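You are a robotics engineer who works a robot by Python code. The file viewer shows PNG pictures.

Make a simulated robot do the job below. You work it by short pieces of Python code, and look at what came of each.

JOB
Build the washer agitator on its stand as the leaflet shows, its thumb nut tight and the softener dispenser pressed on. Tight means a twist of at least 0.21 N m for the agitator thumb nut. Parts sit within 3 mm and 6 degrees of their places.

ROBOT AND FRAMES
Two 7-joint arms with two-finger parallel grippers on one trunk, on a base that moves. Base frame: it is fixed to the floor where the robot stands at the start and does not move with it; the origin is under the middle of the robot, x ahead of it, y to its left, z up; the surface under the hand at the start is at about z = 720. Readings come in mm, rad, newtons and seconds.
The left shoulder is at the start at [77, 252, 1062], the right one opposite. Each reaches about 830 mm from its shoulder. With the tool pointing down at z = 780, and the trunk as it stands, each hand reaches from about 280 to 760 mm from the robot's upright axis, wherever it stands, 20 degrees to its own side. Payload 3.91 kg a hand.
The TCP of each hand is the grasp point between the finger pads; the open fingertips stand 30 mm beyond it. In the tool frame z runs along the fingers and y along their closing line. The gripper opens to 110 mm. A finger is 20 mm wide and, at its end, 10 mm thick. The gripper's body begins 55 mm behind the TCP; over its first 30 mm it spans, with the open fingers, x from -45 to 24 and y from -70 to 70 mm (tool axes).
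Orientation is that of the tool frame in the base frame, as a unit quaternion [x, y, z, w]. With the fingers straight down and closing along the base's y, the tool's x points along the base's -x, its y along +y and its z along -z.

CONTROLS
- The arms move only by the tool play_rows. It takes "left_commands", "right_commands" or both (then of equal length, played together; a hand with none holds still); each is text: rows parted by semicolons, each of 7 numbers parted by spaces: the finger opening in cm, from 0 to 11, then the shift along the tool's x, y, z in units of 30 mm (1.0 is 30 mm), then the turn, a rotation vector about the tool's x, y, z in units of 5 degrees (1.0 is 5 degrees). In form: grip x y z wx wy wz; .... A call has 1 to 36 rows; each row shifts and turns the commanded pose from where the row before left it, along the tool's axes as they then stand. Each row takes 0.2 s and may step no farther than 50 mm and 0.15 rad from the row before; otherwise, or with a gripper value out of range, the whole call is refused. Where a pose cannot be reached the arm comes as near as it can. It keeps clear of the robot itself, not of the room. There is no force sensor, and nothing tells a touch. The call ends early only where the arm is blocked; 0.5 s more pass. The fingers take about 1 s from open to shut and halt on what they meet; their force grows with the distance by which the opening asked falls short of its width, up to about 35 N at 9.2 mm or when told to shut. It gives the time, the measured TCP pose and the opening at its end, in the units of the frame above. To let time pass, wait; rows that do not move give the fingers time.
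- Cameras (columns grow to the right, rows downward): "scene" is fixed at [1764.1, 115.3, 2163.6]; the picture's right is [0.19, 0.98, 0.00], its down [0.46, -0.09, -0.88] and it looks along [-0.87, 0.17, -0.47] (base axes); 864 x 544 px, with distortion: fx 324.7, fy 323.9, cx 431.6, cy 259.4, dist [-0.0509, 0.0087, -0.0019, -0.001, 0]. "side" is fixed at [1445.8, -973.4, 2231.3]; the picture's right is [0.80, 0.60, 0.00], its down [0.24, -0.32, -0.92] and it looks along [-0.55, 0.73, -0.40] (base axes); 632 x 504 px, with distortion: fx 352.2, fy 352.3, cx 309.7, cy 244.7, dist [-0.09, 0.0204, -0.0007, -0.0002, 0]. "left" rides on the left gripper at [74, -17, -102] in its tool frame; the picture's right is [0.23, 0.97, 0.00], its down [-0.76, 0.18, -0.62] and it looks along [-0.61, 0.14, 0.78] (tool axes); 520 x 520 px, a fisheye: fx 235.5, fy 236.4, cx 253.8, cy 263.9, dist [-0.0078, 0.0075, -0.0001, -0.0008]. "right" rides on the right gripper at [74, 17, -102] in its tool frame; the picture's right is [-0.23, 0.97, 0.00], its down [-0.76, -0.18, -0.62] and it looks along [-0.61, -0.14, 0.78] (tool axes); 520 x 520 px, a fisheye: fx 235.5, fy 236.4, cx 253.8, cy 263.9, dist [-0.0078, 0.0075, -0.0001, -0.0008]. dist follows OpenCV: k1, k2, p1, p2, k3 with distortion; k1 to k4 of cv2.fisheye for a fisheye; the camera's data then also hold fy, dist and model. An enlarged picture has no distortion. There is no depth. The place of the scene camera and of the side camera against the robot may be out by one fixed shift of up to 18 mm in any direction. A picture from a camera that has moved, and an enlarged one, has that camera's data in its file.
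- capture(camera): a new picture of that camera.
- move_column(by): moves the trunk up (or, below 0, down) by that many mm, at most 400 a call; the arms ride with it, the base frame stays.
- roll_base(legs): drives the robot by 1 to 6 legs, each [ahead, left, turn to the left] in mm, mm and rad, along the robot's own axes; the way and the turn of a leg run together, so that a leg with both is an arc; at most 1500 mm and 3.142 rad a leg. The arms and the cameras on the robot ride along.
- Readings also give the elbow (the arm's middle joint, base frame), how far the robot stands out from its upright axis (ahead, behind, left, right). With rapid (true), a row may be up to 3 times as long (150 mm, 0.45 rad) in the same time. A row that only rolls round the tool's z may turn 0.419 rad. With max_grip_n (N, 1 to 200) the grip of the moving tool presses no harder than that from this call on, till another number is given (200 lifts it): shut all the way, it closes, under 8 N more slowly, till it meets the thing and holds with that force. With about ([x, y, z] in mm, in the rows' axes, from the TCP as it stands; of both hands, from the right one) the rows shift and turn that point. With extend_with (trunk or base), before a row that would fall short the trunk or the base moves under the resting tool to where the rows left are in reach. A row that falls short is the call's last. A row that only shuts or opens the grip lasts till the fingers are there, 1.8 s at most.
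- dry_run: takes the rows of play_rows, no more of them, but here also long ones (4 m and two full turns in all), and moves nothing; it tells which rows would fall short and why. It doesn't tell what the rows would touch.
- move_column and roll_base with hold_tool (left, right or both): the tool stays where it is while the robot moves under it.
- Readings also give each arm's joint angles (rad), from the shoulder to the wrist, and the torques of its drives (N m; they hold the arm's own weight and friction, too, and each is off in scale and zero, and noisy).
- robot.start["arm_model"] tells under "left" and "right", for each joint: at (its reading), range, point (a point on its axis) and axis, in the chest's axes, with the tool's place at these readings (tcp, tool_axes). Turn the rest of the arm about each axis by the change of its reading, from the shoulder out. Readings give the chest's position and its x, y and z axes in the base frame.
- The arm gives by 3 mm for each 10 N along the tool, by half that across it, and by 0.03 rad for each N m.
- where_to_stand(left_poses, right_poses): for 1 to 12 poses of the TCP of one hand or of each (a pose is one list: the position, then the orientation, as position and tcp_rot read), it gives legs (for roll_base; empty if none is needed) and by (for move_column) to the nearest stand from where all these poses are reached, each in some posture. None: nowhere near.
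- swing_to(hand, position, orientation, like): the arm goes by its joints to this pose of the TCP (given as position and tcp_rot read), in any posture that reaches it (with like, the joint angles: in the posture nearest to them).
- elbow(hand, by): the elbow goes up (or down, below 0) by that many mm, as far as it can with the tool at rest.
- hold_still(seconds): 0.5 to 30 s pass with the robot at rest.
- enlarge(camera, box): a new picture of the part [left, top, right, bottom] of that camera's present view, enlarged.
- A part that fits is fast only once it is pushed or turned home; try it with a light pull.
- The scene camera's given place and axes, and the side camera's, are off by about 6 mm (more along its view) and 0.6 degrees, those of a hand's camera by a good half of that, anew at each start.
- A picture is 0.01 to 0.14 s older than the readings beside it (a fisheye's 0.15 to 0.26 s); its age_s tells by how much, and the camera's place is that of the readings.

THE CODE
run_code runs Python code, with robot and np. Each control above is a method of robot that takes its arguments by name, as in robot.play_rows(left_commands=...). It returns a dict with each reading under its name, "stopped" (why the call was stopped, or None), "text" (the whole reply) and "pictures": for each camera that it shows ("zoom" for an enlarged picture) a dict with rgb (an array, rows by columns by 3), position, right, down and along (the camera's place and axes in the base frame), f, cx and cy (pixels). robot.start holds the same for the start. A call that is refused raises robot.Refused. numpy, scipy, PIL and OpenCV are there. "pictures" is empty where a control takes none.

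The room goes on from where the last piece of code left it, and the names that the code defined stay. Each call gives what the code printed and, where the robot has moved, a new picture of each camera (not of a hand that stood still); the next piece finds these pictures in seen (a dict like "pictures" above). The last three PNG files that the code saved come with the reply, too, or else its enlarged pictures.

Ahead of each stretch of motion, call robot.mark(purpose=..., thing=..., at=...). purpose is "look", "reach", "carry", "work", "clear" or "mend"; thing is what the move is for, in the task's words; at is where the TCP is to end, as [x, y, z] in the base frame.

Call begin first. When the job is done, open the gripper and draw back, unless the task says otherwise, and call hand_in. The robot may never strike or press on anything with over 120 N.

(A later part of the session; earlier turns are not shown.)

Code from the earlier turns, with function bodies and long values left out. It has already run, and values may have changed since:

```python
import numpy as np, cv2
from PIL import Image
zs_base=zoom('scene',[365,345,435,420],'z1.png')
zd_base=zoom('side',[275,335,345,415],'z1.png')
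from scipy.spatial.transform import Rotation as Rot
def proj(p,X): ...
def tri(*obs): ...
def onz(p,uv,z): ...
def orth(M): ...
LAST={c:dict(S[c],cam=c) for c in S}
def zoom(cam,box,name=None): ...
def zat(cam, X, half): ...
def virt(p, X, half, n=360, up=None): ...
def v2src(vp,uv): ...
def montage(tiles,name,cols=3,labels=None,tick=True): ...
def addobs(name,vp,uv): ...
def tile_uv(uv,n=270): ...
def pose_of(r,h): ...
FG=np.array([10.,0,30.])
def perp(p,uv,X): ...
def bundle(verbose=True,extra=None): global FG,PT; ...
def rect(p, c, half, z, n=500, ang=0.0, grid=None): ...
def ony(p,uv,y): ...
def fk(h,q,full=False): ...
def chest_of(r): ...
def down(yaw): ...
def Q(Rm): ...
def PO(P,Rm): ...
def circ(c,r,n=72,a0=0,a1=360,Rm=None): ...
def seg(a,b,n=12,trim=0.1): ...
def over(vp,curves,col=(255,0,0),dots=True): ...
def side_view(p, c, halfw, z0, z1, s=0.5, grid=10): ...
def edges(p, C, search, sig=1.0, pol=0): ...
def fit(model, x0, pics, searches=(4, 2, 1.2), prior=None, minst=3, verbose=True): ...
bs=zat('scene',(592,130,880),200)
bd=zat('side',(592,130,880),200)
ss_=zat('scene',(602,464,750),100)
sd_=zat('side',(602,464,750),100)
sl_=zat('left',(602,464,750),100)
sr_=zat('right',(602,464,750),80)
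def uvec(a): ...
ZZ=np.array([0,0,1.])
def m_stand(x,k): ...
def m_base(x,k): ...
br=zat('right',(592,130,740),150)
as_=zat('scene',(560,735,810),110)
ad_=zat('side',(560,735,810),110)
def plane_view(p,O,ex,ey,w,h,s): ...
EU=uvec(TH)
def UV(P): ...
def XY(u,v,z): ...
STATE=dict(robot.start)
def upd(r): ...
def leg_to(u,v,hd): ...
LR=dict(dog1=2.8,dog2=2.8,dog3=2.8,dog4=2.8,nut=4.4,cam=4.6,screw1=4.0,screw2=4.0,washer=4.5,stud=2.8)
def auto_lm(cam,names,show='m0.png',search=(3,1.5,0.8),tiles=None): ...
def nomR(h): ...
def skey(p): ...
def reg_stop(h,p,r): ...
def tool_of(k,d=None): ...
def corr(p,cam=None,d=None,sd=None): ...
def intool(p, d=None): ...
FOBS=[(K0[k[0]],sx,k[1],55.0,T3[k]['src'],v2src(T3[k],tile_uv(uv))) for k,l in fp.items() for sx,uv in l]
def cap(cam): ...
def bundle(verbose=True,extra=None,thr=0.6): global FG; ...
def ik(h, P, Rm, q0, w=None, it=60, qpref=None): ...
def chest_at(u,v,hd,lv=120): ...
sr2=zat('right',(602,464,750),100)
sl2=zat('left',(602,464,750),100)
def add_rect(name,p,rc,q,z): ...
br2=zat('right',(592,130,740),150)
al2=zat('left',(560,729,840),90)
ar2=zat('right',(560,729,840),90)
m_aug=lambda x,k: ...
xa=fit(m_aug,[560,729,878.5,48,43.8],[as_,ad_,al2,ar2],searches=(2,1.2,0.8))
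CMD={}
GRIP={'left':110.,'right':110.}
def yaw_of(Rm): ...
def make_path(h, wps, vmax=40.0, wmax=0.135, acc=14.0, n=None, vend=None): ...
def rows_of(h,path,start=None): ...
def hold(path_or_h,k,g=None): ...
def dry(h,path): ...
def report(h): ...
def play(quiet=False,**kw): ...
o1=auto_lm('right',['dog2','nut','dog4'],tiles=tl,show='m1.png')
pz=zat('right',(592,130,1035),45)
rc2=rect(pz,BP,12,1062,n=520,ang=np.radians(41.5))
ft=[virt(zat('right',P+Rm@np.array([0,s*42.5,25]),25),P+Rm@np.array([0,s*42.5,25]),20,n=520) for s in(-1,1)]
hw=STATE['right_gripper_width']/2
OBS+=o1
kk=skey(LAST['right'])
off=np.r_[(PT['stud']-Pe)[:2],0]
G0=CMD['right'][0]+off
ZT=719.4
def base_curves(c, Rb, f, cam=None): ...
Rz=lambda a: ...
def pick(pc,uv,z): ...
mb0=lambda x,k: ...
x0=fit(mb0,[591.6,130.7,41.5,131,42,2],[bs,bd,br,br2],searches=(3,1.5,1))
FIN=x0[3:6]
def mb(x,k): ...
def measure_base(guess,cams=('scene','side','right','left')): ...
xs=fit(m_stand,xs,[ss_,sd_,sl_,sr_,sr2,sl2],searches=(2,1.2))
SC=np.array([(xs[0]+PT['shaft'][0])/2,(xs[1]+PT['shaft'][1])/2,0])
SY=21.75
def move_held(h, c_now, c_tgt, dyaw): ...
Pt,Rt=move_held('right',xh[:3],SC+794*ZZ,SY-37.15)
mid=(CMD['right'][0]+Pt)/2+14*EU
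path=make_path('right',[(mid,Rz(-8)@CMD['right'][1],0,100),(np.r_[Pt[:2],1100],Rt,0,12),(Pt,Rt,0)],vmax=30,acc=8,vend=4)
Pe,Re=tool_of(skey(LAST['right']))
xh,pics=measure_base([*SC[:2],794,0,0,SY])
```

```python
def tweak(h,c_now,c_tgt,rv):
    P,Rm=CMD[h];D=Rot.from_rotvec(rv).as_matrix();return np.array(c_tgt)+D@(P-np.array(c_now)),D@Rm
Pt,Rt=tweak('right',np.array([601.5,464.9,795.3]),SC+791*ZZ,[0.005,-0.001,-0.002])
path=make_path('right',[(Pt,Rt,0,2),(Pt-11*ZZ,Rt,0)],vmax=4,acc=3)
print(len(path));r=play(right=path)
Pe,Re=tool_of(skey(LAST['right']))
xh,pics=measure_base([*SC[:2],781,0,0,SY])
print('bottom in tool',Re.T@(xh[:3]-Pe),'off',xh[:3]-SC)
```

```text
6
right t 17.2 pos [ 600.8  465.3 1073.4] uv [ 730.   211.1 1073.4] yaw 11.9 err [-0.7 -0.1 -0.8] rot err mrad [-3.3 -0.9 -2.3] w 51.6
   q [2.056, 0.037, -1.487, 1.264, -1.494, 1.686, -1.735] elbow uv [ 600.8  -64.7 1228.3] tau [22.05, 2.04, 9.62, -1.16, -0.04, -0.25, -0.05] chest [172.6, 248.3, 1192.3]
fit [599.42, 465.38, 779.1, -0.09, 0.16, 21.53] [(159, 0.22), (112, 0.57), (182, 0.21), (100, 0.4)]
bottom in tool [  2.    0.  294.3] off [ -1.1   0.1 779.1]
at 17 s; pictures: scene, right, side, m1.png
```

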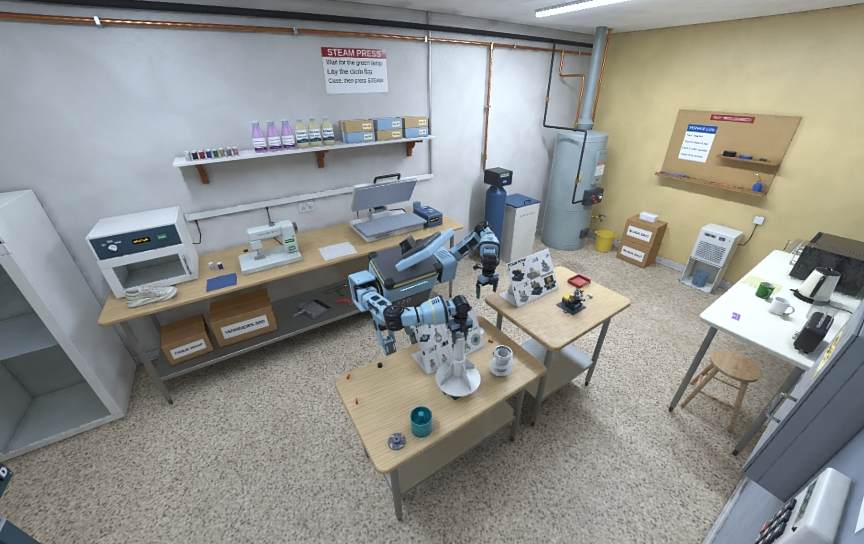

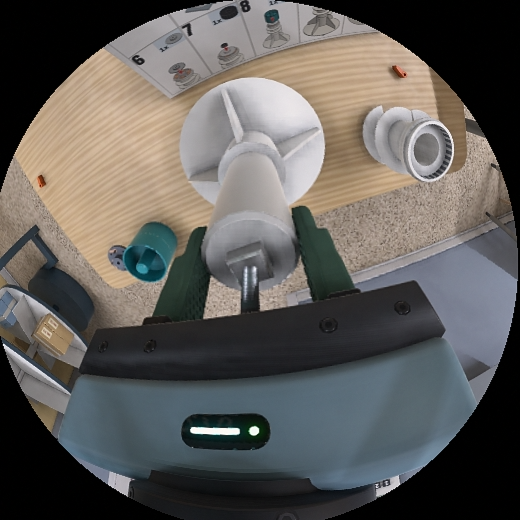

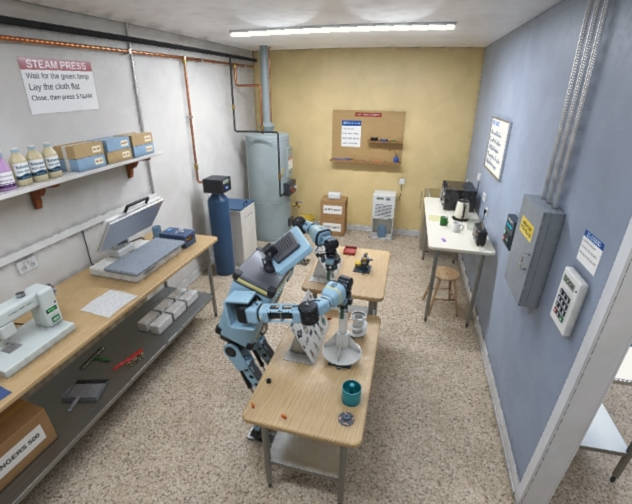

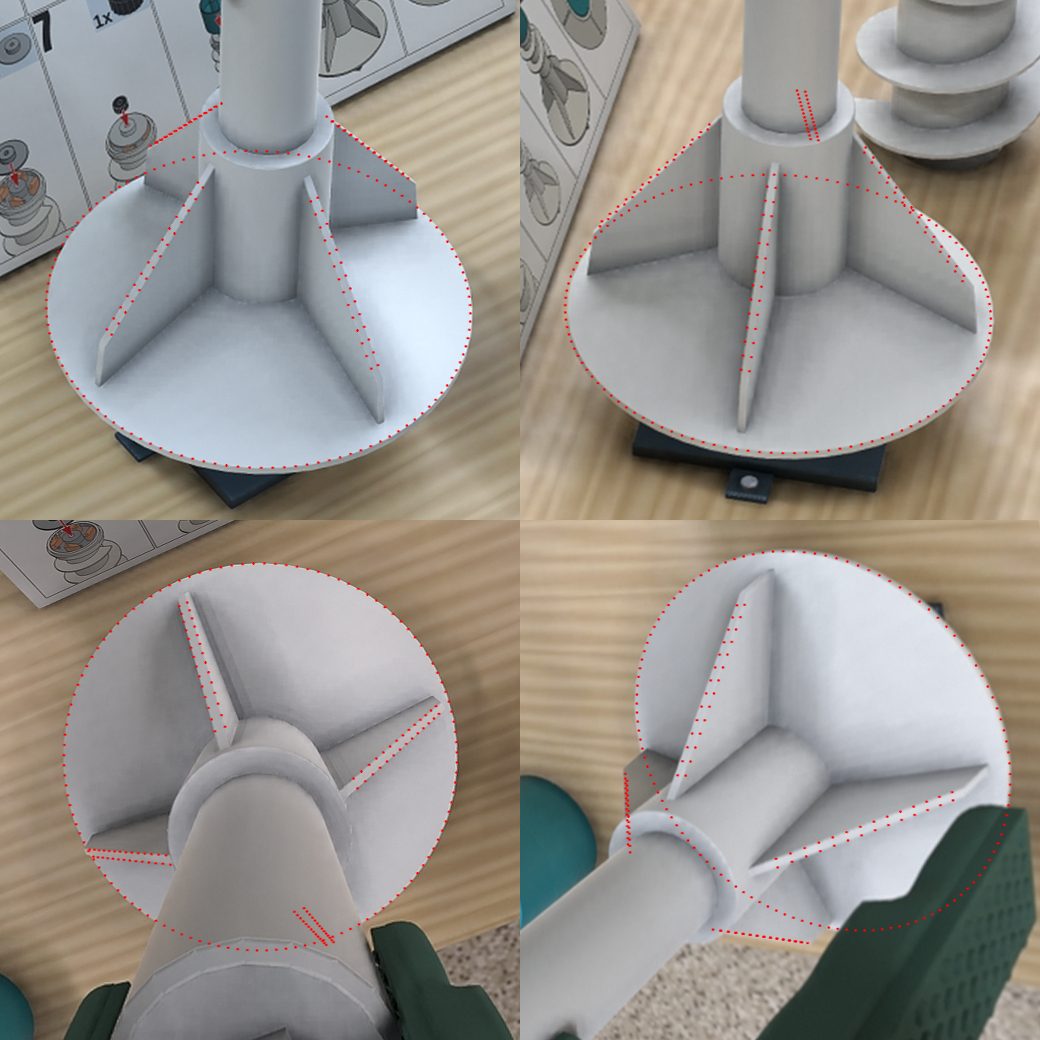

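```python
def zerr(h):
    return tool_of(skey(LAST[h]))[0][2]-CMD[h][0][2]
P0=CMD['right'][0]+np.array([0.3,0,0])
r=play(right=make_path('right',[(P0-17*ZZ,None,0)],vmax=6,acc=4))
if zerr('right')<1.2:
    r=play(right=make_path('right',[(P0-35*ZZ,None,0)],vmax=6,acc=4,vend=1.5))
Pe,Re=tool_of(skey(LAST['right']))
xh,pics=measure_base([*SC[:2],Pe[2]-293.5,0,0,SY])
print('bottom in tool',Re.T@(xh[:3]-Pe),'off',xh[:3]-SC)
```

```text
right t 18.6 pos [ 601.1  465.2 1056.3] uv [ 730.3  211.  1056.3] yaw 11.9 err [-0.8 -0.1 -0.9] rot err mrad [-4.4 -1.9 -1.8] w 51.6
   q [2.046, 0.04, -1.517, 1.276, -1.497, 1.653, -1.73] elbow uv [ 602.7  -70.8 1219.4] tau [21.9, 2.62, 9.46, -1.15, -0.11, -0.32, 0.08] chest [173.3, 248.0, 1191.1]
right t 20.1 pos [ 601.4  465.5 1042.8] uv [ 730.6  211.1 1042.8] yaw 11.9 err [-0.5  0.1  3.6] rot err mrad [-5.   0.6 -1.6] w 51.6
   q [2.023, 0.042, -1.531, 1.279, -1.513, 1.634, -1.73] elbow uv [ 602.8  -74.1 1209.9] tau [18.23, 0.8, 6.6, -1.03, 0.14, -0.05, 0.01] chest [172.8, 247.7, 1191.3]
fit [599.62, 464.98, 748.83, -0.26, 0.35, 21.51] [(161, 0.29), (99, 0.59), (181, 0.19), (152, 0.64)]
bottom in tool [  2.   -0.1 294. ] off [ -0.9  -0.3 748.8]
at 20 s; pictures: scene, right, side, m1.png
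```

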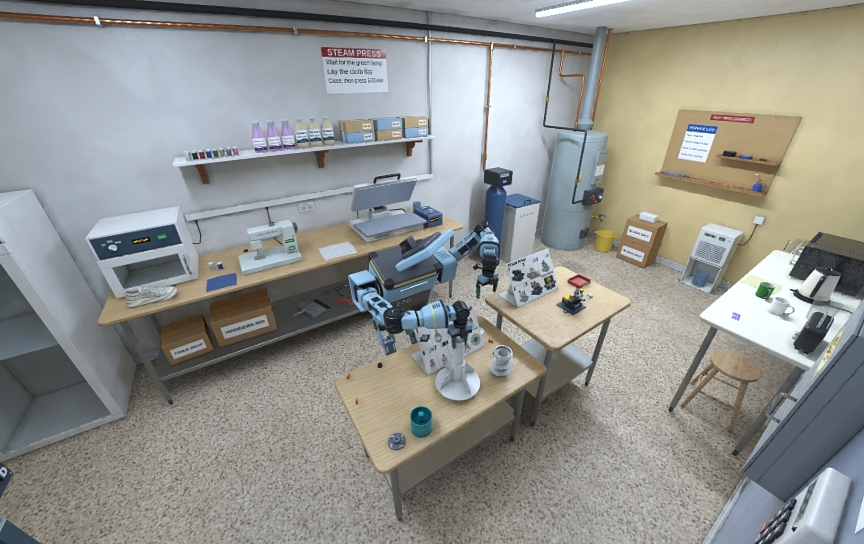

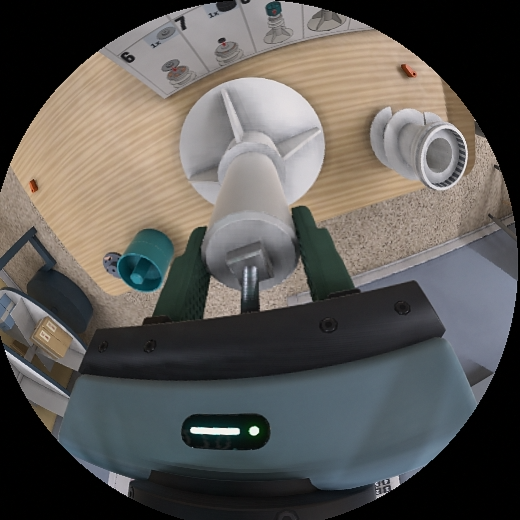

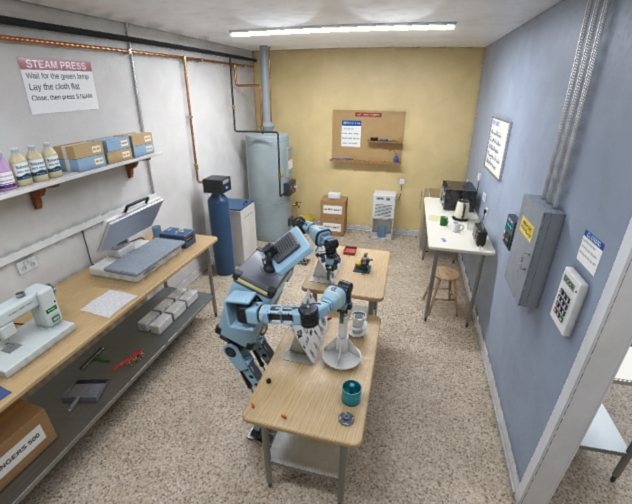

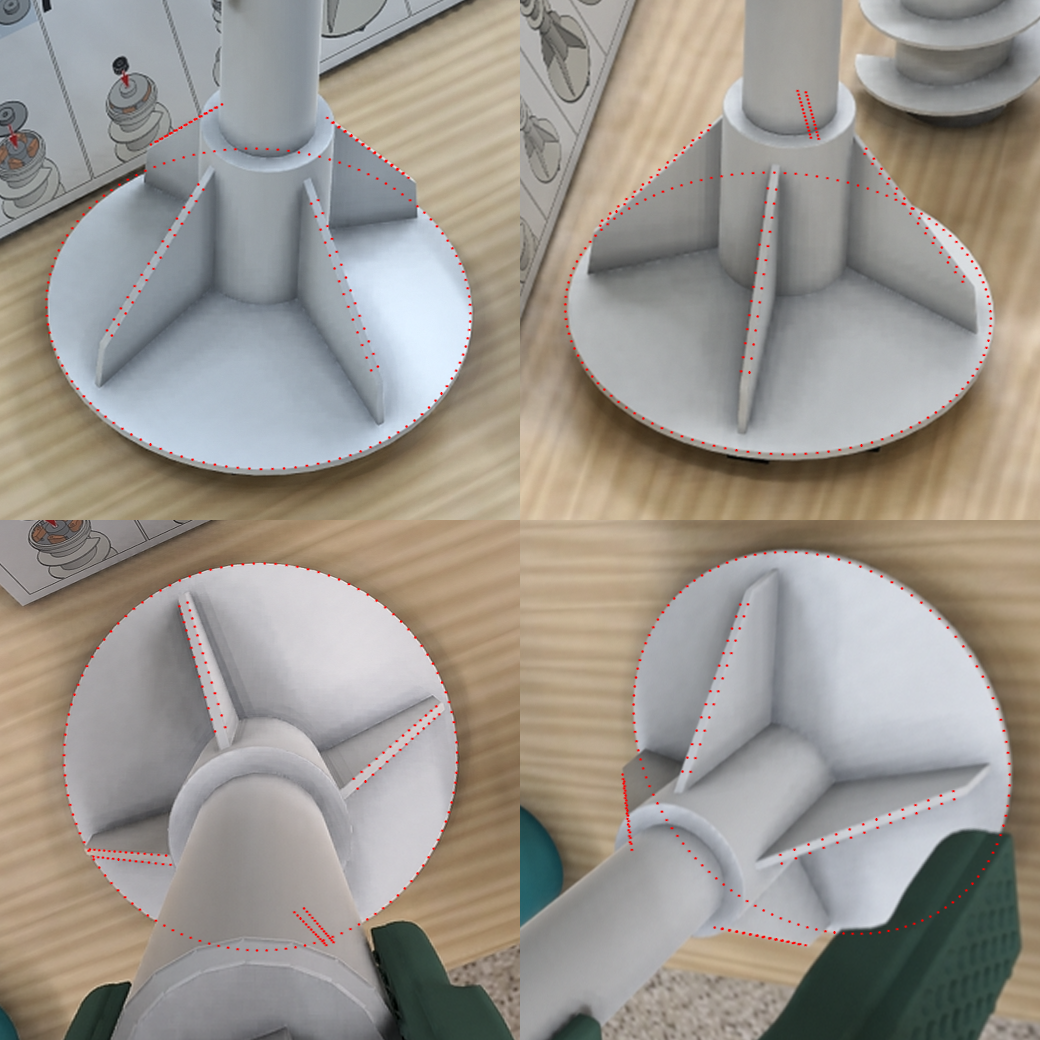

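```python
def dry_long(h,poses,g=None):
    path=[(np.array(P,float),Rm,GRIP[h] if g is None else g) for P,Rm in poses]
    return robot.dry_run(**{h+'_commands':rows_of(h,path)})['text']
xa=fit(m_aug,xa,[as_,ad_,al2,ar2],searches=(1.2,0.8));AP=np.array([xa[0],xa[1],0])
for y0 in(21.6,66,110):
    ps=[(AP+1000*ZZ,down(y0)),(AP+885*ZZ,down(y0)),(AP+1100*ZZ,down(y0-20)),((AP+SC)/2+1269*ZZ,down(y0-60)),(SC+1269*ZZ,down(y0-89)),(SC+1062*ZZ,down(y0-89))]
    print(y0,dry_long('left',ps))
CP=np.r_[PT['cam'][:2],0]
for y0 in(57.5,-32.5):
    ps=[(SC+1140*ZZ,down(12)),(XY(800,-100,1100),down((12+y0)/2)),(CP+900*ZZ,down(y0)),(CP+762*ZZ,down(y0)),(CP+900*ZZ,down(y0)),(XY(800,0,1140),down(y0+5)),(SC+1140*ZZ,down(y0+9)),(SC+1085*ZZ,down(y0+9))]
    print(y0,dry_long('right',ps))
```

```text
fit [558.85, 730.18, 878.81, 47.95, 43.24] [(132, 0.36), (140, 0.11), (138, 0.24), (142, 0.23)]
21.6 left hand would fall short: row 4, 5, 6 (row 4: joint 2 at its end (1 is at the shoulder); short by 87.0 mm and 0.279 rad; the last pose is in reach with the trunk moved by -150.0 mm; with extend_with the robot looks for a place from which the rows are in reach)
66 left hand would fall short: row 4, 5, 6 (row 4: joint 2 at its end (1 is at the shoulder); short by 86.0 mm and 0.279 rad; the last pose is in reach with the trunk moved by -150.0 mm; with extend_with the robot looks for a place from which the rows are in reach)
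110 left hand would fall short: row 4, 5, 6 (row 4: joint 2 at its end (1 is at the shoulder); short by 83.0 mm and 0.262 rad; the last pose is in reach with the trunk moved by -200.0 mm; with extend_with the robot looks for a place from which the rows are in reach)
57.5 right hand would fall short: row 3, 4, 5, 6 (row 3: joint 7 at its end (1 is at the shoulder); short by 125.0 mm and 0.209 rad; another posture of the arm reaches the last pose; with extend_with the robot looks for a place from which the rows are in reach)
-32.5 every row is in reach
at 20 s; pictures: scene, side
```

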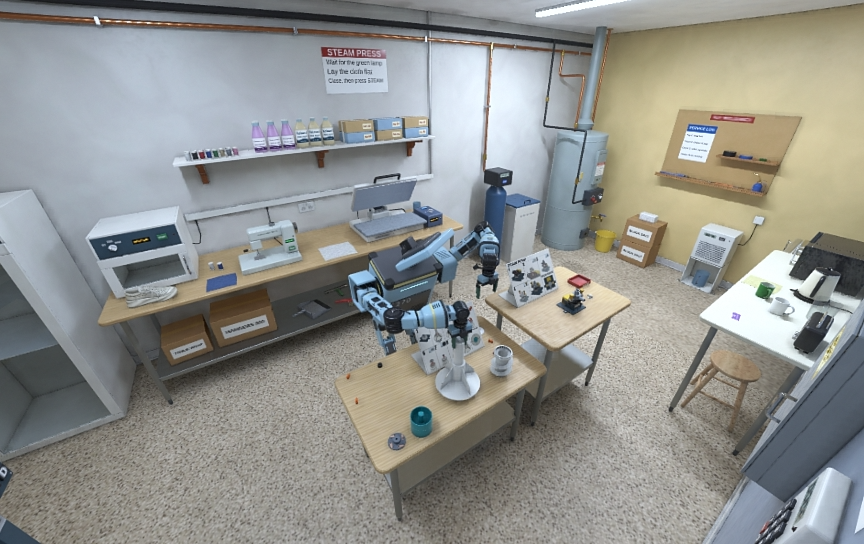

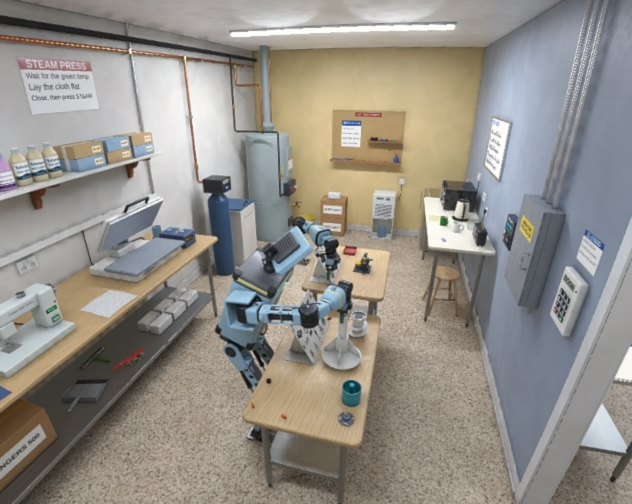

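```python
def ikw(h,P,Rm,q0,qpref=None):
    cp,cR=chest_of(STATE);return ik(h,cR.T@(np.array(P)-cp),cR.T@Rm,q0,qpref=qpref,it=120)
def fkw(h,q):
    cp,cR=chest_of(STATE);P,Rm,pts,_=fk(h,q,True);return cp+cR@P,cR@Rm,pts@cR.T+cp
qn=np.array(STATE['left_joint angles'])
for y0 in(21.6,66,110):
    q,e1,e2=ikw('left',AP+1060*ZZ,down(y0),[2,0.6,-1.4,1.4,1.6,-1.5,0.]);print(y0,np.round(q,2).tolist(),round(e1,1),UV(fkw('left',q)[2][3]))
    q0=q.copy()
    for P,y in((AP+885*ZZ,y0),((AP+SC)/2+1269*ZZ,y0-60),(SC+1269*ZZ,y0-89),(SC+1062*ZZ,y0-89)):
        q,e1,e2=ikw('left',P,down(y),q);print('    ',np.round(q,2).tolist(),round(e1,1),UV(fkw('left',q)[2][3]))
    if y0==66:
        for t in np.linspace(0,1,9):
            P,Rm,pts=fkw('left',qn+(q0-qn)*t);print('  sw',UV(P),np.round(Rm[:,2],2).tolist(),UV(pts[3]))
```

```text
21.6 [2.02, 0.78, -1.49, 1.42, 1.6, -1.71, 0.64] 0.0 [ 527.2  631.1 1206.1]
     [1.75, 0.76, -1.59, 1.38, 1.46, -1.39, 0.63] 0.0 [ 526.9  626.3 1132.1]
     [2.41, 0.42, -1.47, 1.17, 1.87, -1.99, -0.21] 0.1 [ 551.8  528.4 1326.5]
     [2.4, 0.16, -1.41, 1.12, 1.9, -1.96, -0.49] 0.0 [ 568.   442.4 1333.7]
     [2.09, 0.3, -1.56, 1.5, 1.7, -1.63, -0.34] 0.0 [ 594.   487.5 1229.7]
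66 [2.02, 0.78, -1.49, 1.42, 1.6, -1.71, 1.42] 0.0 [ 527.2  631.1 1205.8]
     [1.75, 0.76, -1.59, 1.38, 1.46, -1.4, 1.4] 0.0 [ 526.8  626.3 1131.9]
     [2.41, 0.42, -1.47, 1.17, 1.87, -1.99, 0.56] 0.1 [ 551.8  528.4 1326.5]
     [2.4, 0.16, -1.41, 1.12, 1.9, -1.96, 0.28] 0.0 [ 568.   442.4 1333.7]
     [2.09, 0.3, -1.56, 1.5, 1.7, -1.63, 0.43] 0.0 [ 594.   487.5 1229.7]
  sw [ 587.4  501.  1158.6] [0.0, -0.0, -1.0] [ 337.9  679.9 1380.9]
  sw [ 593.6  573.4 1160.8] [0.11, -0.06, -0.99] [ 294.9  715.3 1335.7]
  sw [ 597.5  623.9 1137.9] [0.2, -0.14, -0.97] [ 276.   739.3 1277.8]
  sw [ 611.3  644.3 1099.2] [0.25, -0.23, -0.94] [ 284.1  750.7 1218.6]
  sw [ 638.9  634.  1059.2] [0.25, -0.31, -0.92] [ 317.2  749.1 1169.7]
  sw [ 676.4  599.6 1030.6] [0.21, -0.36, -0.91] [ 368.4  735.1 1140.6]
  sw [ 716.7  552.8 1020.1] [0.13, -0.34, -0.93] [ 427.8  709.5 1137.1]
  sw [ 754.6  507.  1029.5] [0.05, -0.22, -0.97] [ 484.2  674.2 1160. ]
  sw [ 788.6  472.9 1060. ] [0.0, 0.0, -1.0] [ 527.2  631.1 1205.8]
110 [2.01, 0.78, -1.48, 1.42, 1.6, -1.72, 2.19] 0.0 [ 527.5  631.  1204.2]
     [1.74, 0.76, -1.57, 1.38, 1.45, -1.4, 2.17] 0.0 [ 526.5  626.3 1130.3]
     [2.41, 0.42, -1.47, 1.17, 1.87, -1.99, 1.33] 0.1 [ 551.8  528.4 1326.5]
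     [2.4, 0.16, -1.41, 1.12, 1.9, -1.96, 1.05] 0.0 [ 568.   442.4 1333.7]
     [2.09, 0.3, -1.56, 1.5, 1.7, -1.63, 1.2] 0.0 [ 594.   487.5 1229.7]
at 20 s; pictures: none, as the robot has not moved
```

```python
robot.mark(purpose='clear',thing='agitator base',at=[601,465,1140])
P0,R0=CMD['right']
path=[(P0+2.5*ZZ,R0,74)];r=play(right=path,quiet=True)
robot.mark(purpose='reach',thing='cam',at=[858.5,109.4,763])
path=make_path('right',[(np.r_[P0[:2],1150],down(11.9),74,30),(XY(790,0,1120),down(-10),60,150),(CP+930*ZZ,down(-32.5),48,90),(CP+800*ZZ,None,48)])
print(len(path),dry('right',path));r=play(right=path)
robot.mark(purpose='reach',thing='auger',at=[558.9,730.2,885])
r=upd(robot.swing_to(hand='left',position=(AP+1060*ZZ).tolist(),orientation=Q(down(66)),like=[2.02,0.78,-1.49,1.42,1.6,-1.71,1.42]))
print(r['text']);CMD['left']=(AP+1060*ZZ,down(66));cap('left');report('left')
y0=66;ps=[(AP+885*ZZ,down(y0)),(AP+1100*ZZ,down(y0-20)),((AP+SC)/2+1269*ZZ,down(y0-60)),(SC+1269*ZZ,down(y0-89)),(SC+1062*ZZ,down(y0-89))]
print(dry_long('left',ps))
```

```text
21 every row is in reach
right t 25.5 pos [858.6 109.7 799.8] uv [ 838.6 -214.4  799.8] yaw -32.6 err [ 0.1  0.3 -0.2] rot err mrad [ 0.9  0.  -2.2] w 48.5
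   q [1.625, 0.586, -1.592, 0.778, -1.618, 1.241, -1.993] elbow uv [ 548.4 -246.1 1090.9] tau [20.33, 4.12, 5.41, -0.6, -0.06, -0.22, -0.04] chest [172.8, 247.8, 1191.4]
clock: 30.1
left_position: [558.5, 730.1, 1059.9]
left_tcp_rot: [-0.543, 0.84, 0.0, -0.001]
left_gripper_width: 110.0
left_joint angles: [1.974, 0.77, -1.408, 1.41, 1.56, -1.754, 1.414]
left_joint torques: [19.24, 0.23, 7.66, 0.69, 0.03, -0.08, 0.07]
left_elbow: [258.8, 778.5, 1196.4]
right_position: [858.4, 109.9, 799.8]
right_tcp_rot: [0.281, 0.96, 0.001, 0.0]
right_gripper_width: 48.5
right_joint angles: [1.632, 0.59, -1.604, 0.784, -1.609, 1.237, -1.99]
right_joint torques: [19.94, 3.07, 5.33, -0.93, 0.06, -0.14, -0.02]
right_elbow: [600.5, -27.9, 1093.2]
trunk travel left (down, up): [-444.0, 70.0]
robot x, y, heading: [142.4, 236.1, 0.382]
stands out: [678.0, 280.0, 534.0, 474.0]
chest position: [173.1, 247.9, 1190.8]
chest axes: [[0.8637, 0.3432, -0.3691], [-0.3693, 0.9293, 0.0], [0.343, 0.1363, 0.9294]]
left t 30.1 pos [ 559.   730.  1060.2] uv [ 788.6  472.7 1060.2] yaw 65.9 err [ 0.1 -0.2  0.2] rot err mrad [-1.2  2.4 -2.4] w 110.0
   q [1.974, 0.77, -1.408, 1.41, 1.56, -1.754, 1.414] elbow uv [ 527.4  628.4 1196.4] tau [19.24, 0.23, 7.66, 0.69, 0.03, -0.08, 0.07] chest [173.1, 247.9, 1190.8]
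every row is in reach
at 30 s; pictures: scene, right, left, side
```

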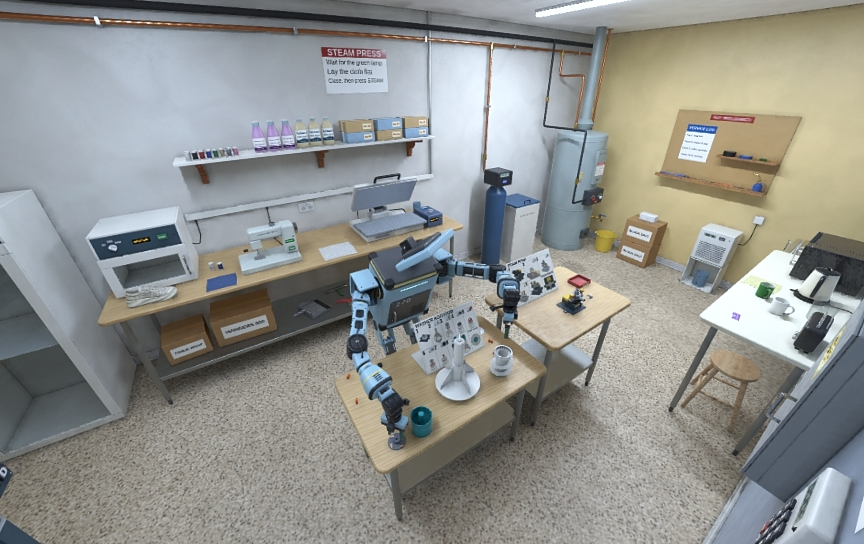

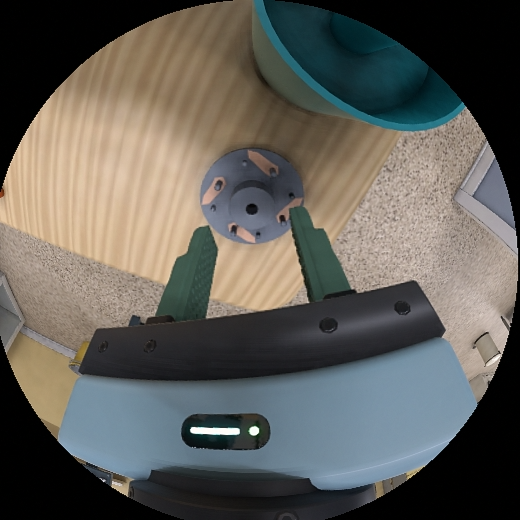

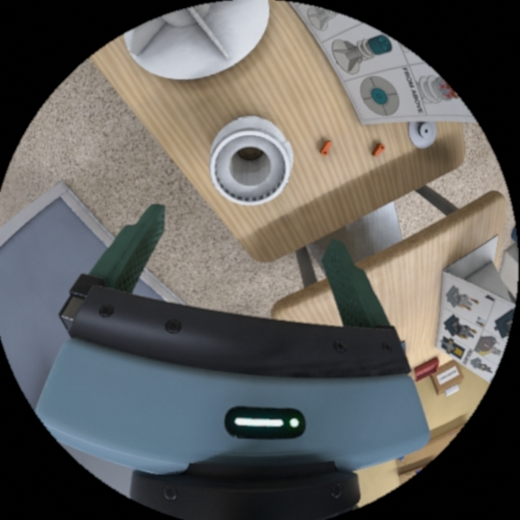

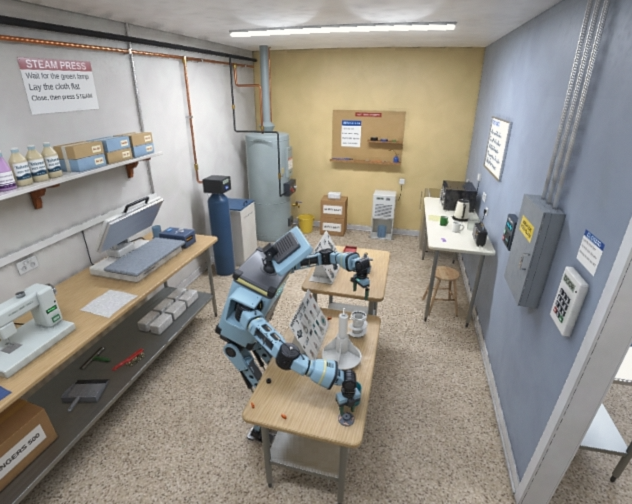

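```python
cap('right');cap('left');tl=[]
o1=auto_lm('right',['cam'],tiles=tl,show=None);o2=auto_lm('left',['dog3','dog4','washer'],tiles=tl,show=None)
OBS+=o1+o2
al3=zat('left',AP+870*ZZ,70)
cap('scene');cap('side')
st_s=zat('scene',SC+1060*ZZ,55);st_d=zat('side',SC+1060*ZZ,55)
PT['stud2']=SC+1091.3*ZZ;LR['stud2']=2.8
cz_=zat('right',CP+730*ZZ,50)
montage([side_view(p,SC,35,1010,1100,s=0.17,grid=5) for p in (st_s,st_d)],'m1.png',cols=2)
Image.fromarray(rect(cz_,CP,45,725.3,n=900)['rgb']).save('m2.png')
path=make_path('left',[(AP+920*ZZ,None,110)],vend=8)
r=play(left=path)
al4=zat('left',AP+875*ZZ,62)
x1=fit(lambda x,k:m_aug([x[0],x[1],878.8,47.95,43.24],k),xa[:2],[al4],searches=(2.5,1.2,0.6))
Pe,Re=tool_of(skey(LAST['left']));print('auger - tcp',x1-Pe[:2])
hw=55;fpts=[Pe+Re@np.array([sx*FG[0],s*(hw+FG[1]),FG[2]]) for s in(-1,1) for sx in(-1,1)]
Image.fromarray(over(virt(zat('left',AP+880*ZZ,80),AP+880*ZZ,80,n=800),m_aug([x1[0],x1[1],878.8,47.95,43.24],0)+[fpts])).save('m0.png')
```

```text
right cam off [-0.34, 0.97] r 4.58
left dog3 off [-0.37, -0.75] r 2.82
left dog4 off [-0.14, -0.85] r 2.84
left washer off [-0.28, -0.6] r 4.54
left t 32.2 pos [560.1 730.9 920.2] uv [790.  473.2 920.2] yaw 65.9 err [1.2 0.8 0.2] rot err mrad [-2.   1.5 -1.7] w 110.0
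   q [1.756, 0.77, -1.496, 1.396, 1.447, -1.492, 1.4] elbow uv [ 523.2  629.2 1136.6] tau [18.4, 0.98, 7.56, 1.43, -0.07, 0.01, 0.07] chest [172.3, 248.1, 1193.4]
fit [559.88, 730.17] [(140, 0.11)]
auger - tcp [-0.2 -0.8]
at 32 s; pictures: scene, left, side, m1.png, m2.png, m0.png
```

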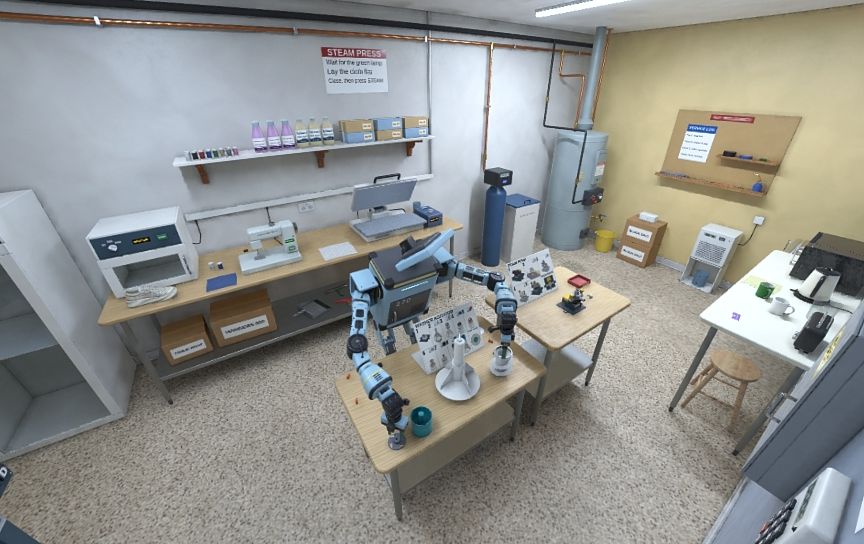

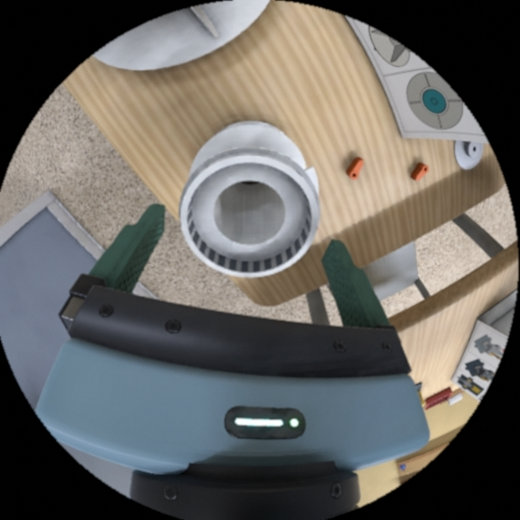

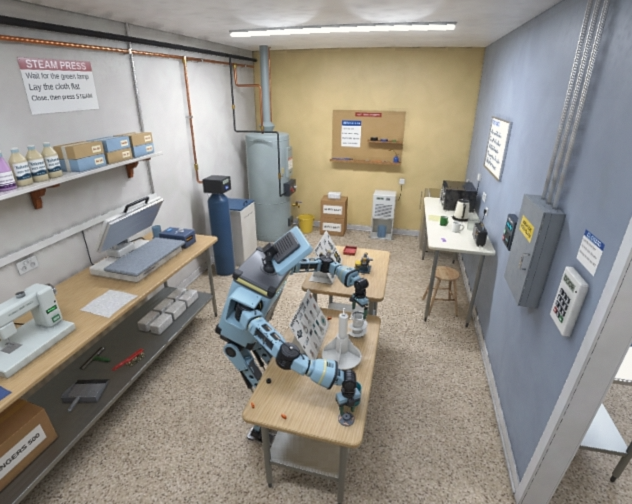

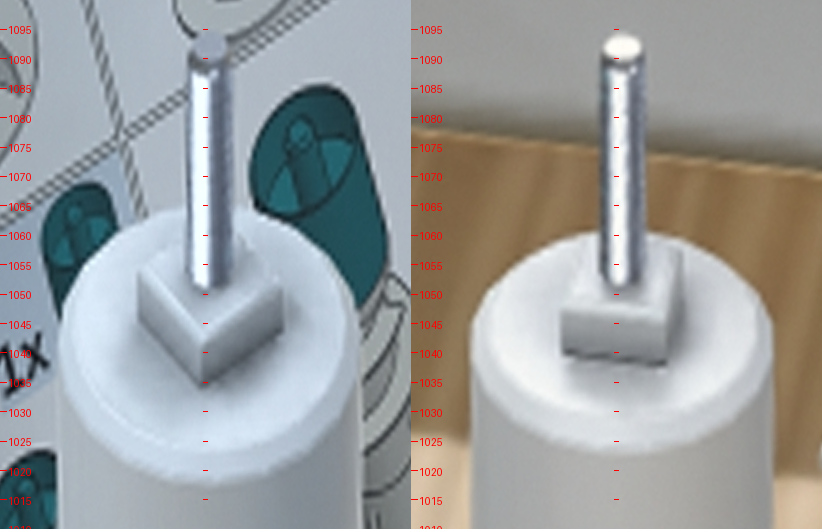

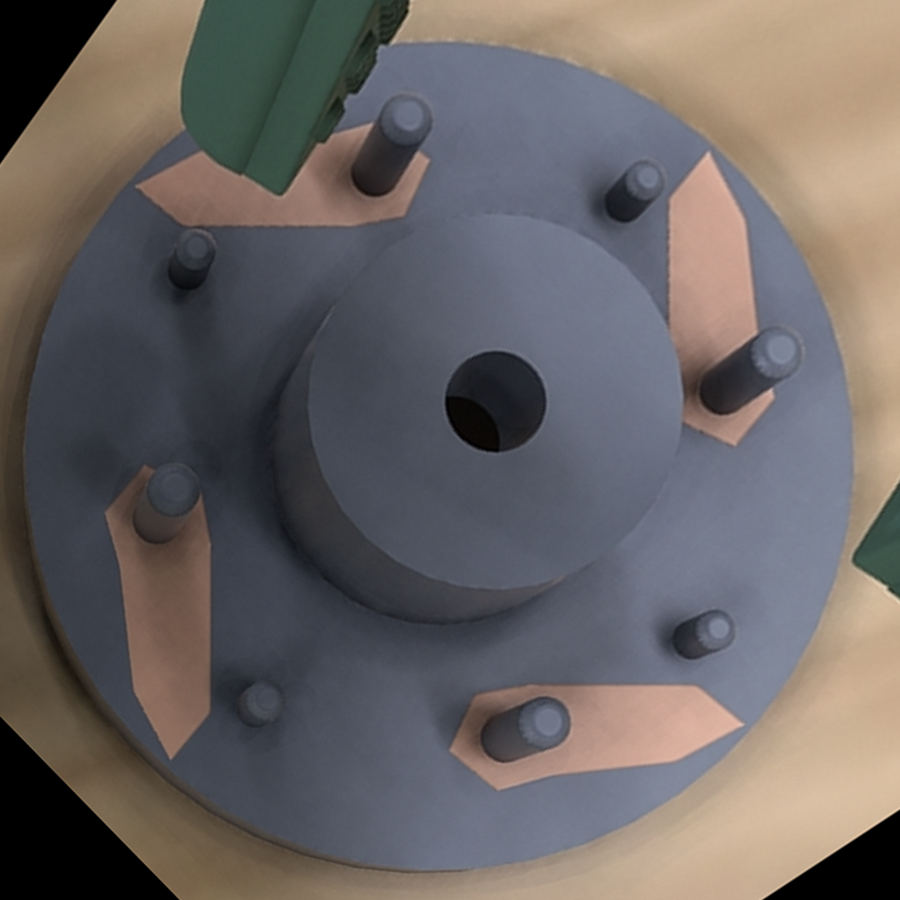

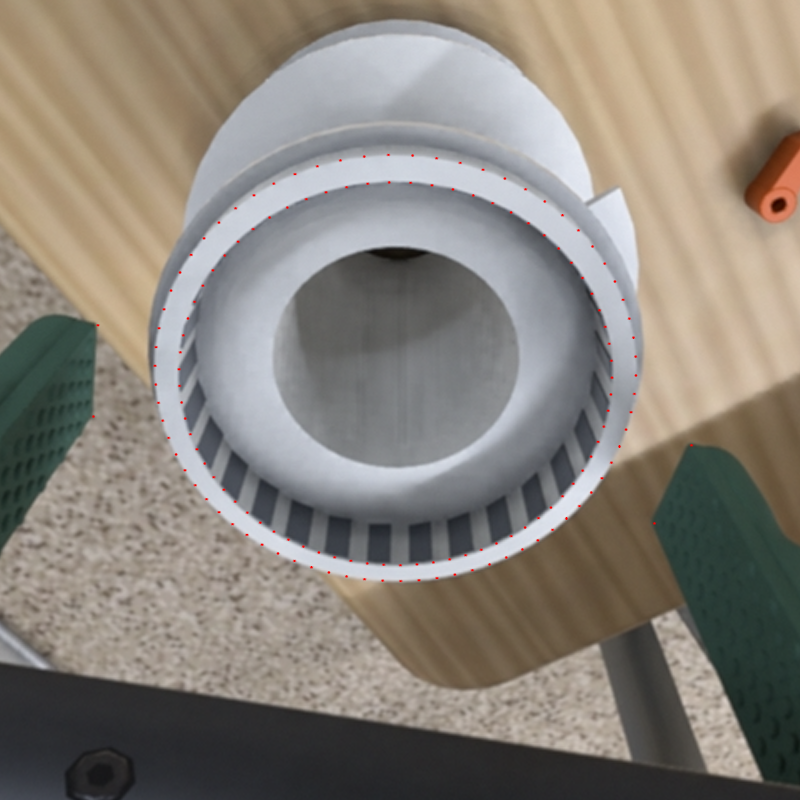

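```python
STUD=np.array([601.5,465.4,0])
G0=CMD['left'][0]+np.array([-0.2,-0.7,0]);G0[2]=885
path=make_path('left',[(G0,None,110)],vmax=15,acc=8);path+=hold(path,1,0)
r=play(left=path)
robot.mark(purpose='carry',thing='auger',at=[601.5,465.4,1062])
path=make_path('left',[(G0+60*ZZ,down(66),0,30),(G0+0.12*(STUD-AP)+200*ZZ,down(42),0)],vmax=30,acc=10)
r=play(left=path)
Pe,Re=tool_of(skey(LAST['left']))
def aug_curves(c,Rb):
    # c: centre of the top rim
    return [circ(c,47.95,Rm=Rb),circ(c,43.24,Rm=Rb)]
al5=zat('left',Pe-6*ZZ,62)
xr=fit(lambda x,k:aug_curves(np.array(x[:3]),Rot.from_rotvec([x[3]/100,x[4]/100,0]).as_matrix()),[Pe[0],Pe[1],Pe[2]-6.2,0,0],[al5],searches=(2.5,1.2,0.6))
print('rim in tool',Re.T@(xr[:3]-Pe))
cap('scene');cap('side')
a_s=zat('scene',Pe-85*ZZ,110);a_d=zat('side',Pe-85*ZZ,110)
montage([side_view(p,Pe,75,Pe[2]-215,Pe[2]+35,s=0.28,grid=10) for p in (a_s,a_d)],'m0.png',cols=2)
```

```text
left t 34.4 pos [558.1 729.  884. ] uv [787.5 472.1 884. ] yaw 65.8 err [-0.5 -0.5 -1. ] rot err mrad [-0.3  2.9 -2.8] w 102.7
   q [1.695, 0.754, -1.503, 1.37, 1.412, -1.435, 1.395] elbow uv [ 522.5  624.1 1122. ] tau [18.65, 1.86, 7.28, 1.4, -0.06, 0.05, 0.04] chest [172.4, 248.1, 1193.4]
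left t 37.0 pos [ 563.3  697.7 1085.1] uv [ 780.7  441.1 1085.1] yaw 42.1 err [-0.5  0.   0.1] rot err mrad [-2.4 -0.6  1.5] w 102.7
   q [2.005, 0.724, -1.389, 1.445, 1.59, -1.792, 1.084] elbow uv [ 539.   617.2 1205.4] tau [20.21, -1.04, 8.16, 0.11, -0.09, -0.04, 0.07] chest [172.4, 248.3, 1193.5]
fit [563.96, 697.81, 1079.98, -0.35, -0.2] [(134, 0.04)]
rim in tool [-0.6 -0.4  5.1]
at 37 s; pictures: scene, left, side, m0.png
```

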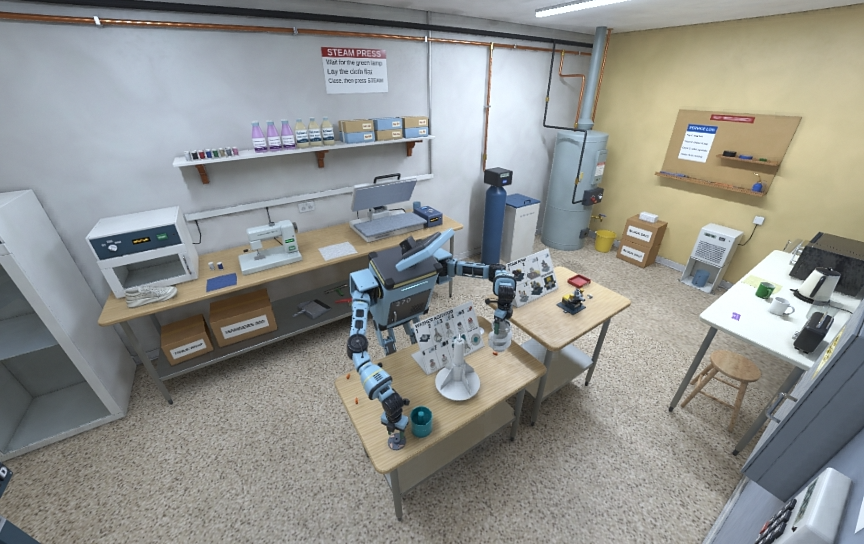

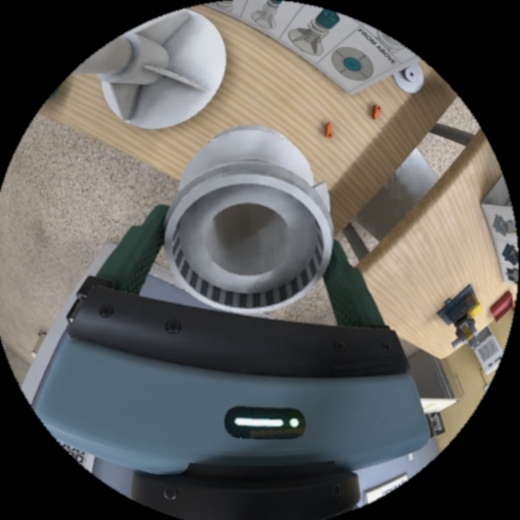

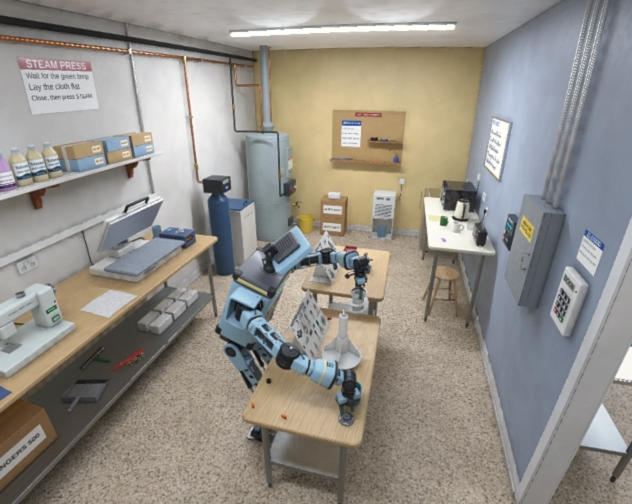

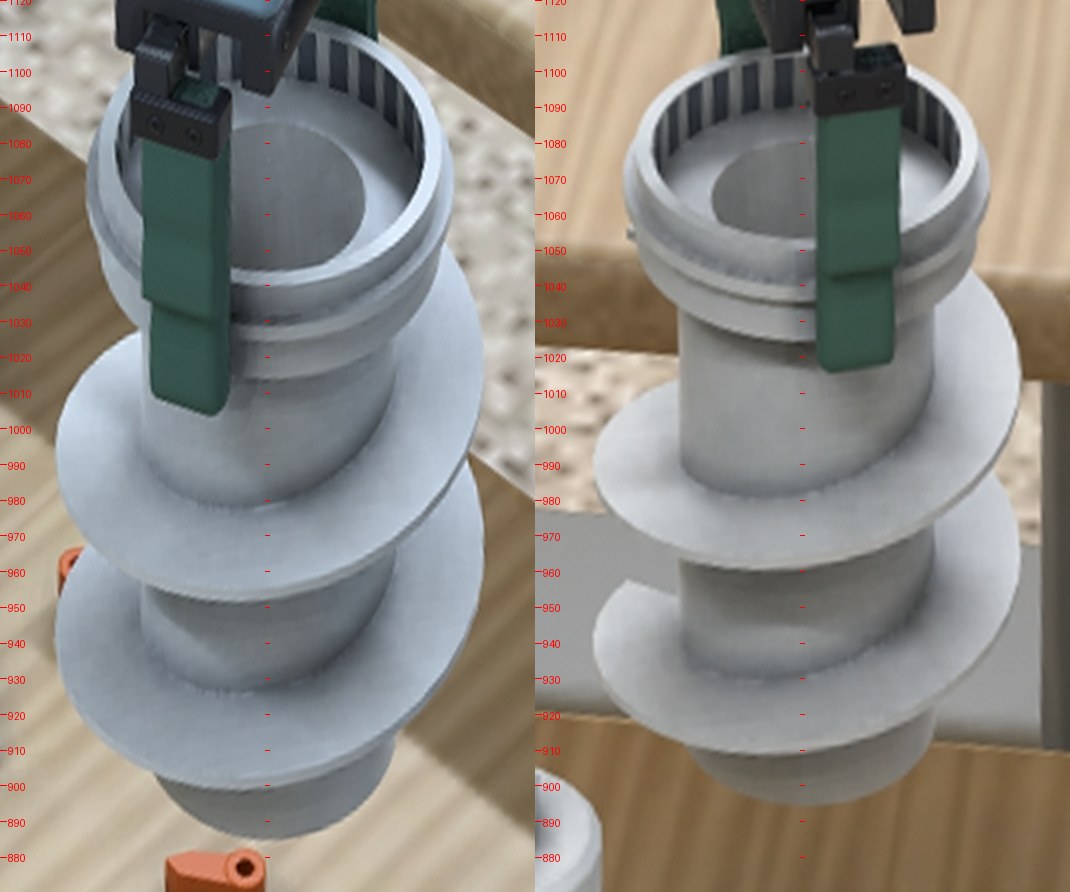

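```python
Rf=down(-23);T0=STUD-Rf@np.array([-0.6,-0.4,0]);Pc=CMD['left'][0]
path=make_path('left',[(np.r_[(Pc+0.3*(T0-Pc))[:2],1274],down(15),0,70),(T0+1274*ZZ,Rf,0,14),(T0+1217*ZZ,Rf,0)],vmax=32,acc=10,vend=5)
print(len(path));d=dry('left',path);print(d)
if d.startswith('every'):
    r=play(left=path)
    Pe,Re=tool_of(skey(LAST['left']))
    cap('scene');cap('side')
    a_s=zat('scene',SC+1100*ZZ,150);a_d=zat('side',SC+1100*ZZ,150)
    montage([side_view(p,STUD,70,960,1250,s=0.3,grid=10) for p in (a_s,a_d)],'m0.png',cols=2)
```

```text
18
every row is in reach
left t 41.1 pos [ 599.8  464.3 1217. ] uv [ 728.7  210.7 1217. ] yaw -23.1 err [-1.3 -1.7 -0. ] rot err mrad [ 3.  -1.4 -2. ] w 102.7
   q [2.419, 0.22, -1.607, 1.269, 1.991, -1.768, 0.302] elbow uv [ 565.5  462.4 1334.1] tau [19.65, 1.86, 7.3, -2.48, -0.13, 0.1, 0.07] chest [172.6, 248.2, 1193.3]
at 41 s; pictures: scene, left, side, m0.png
```

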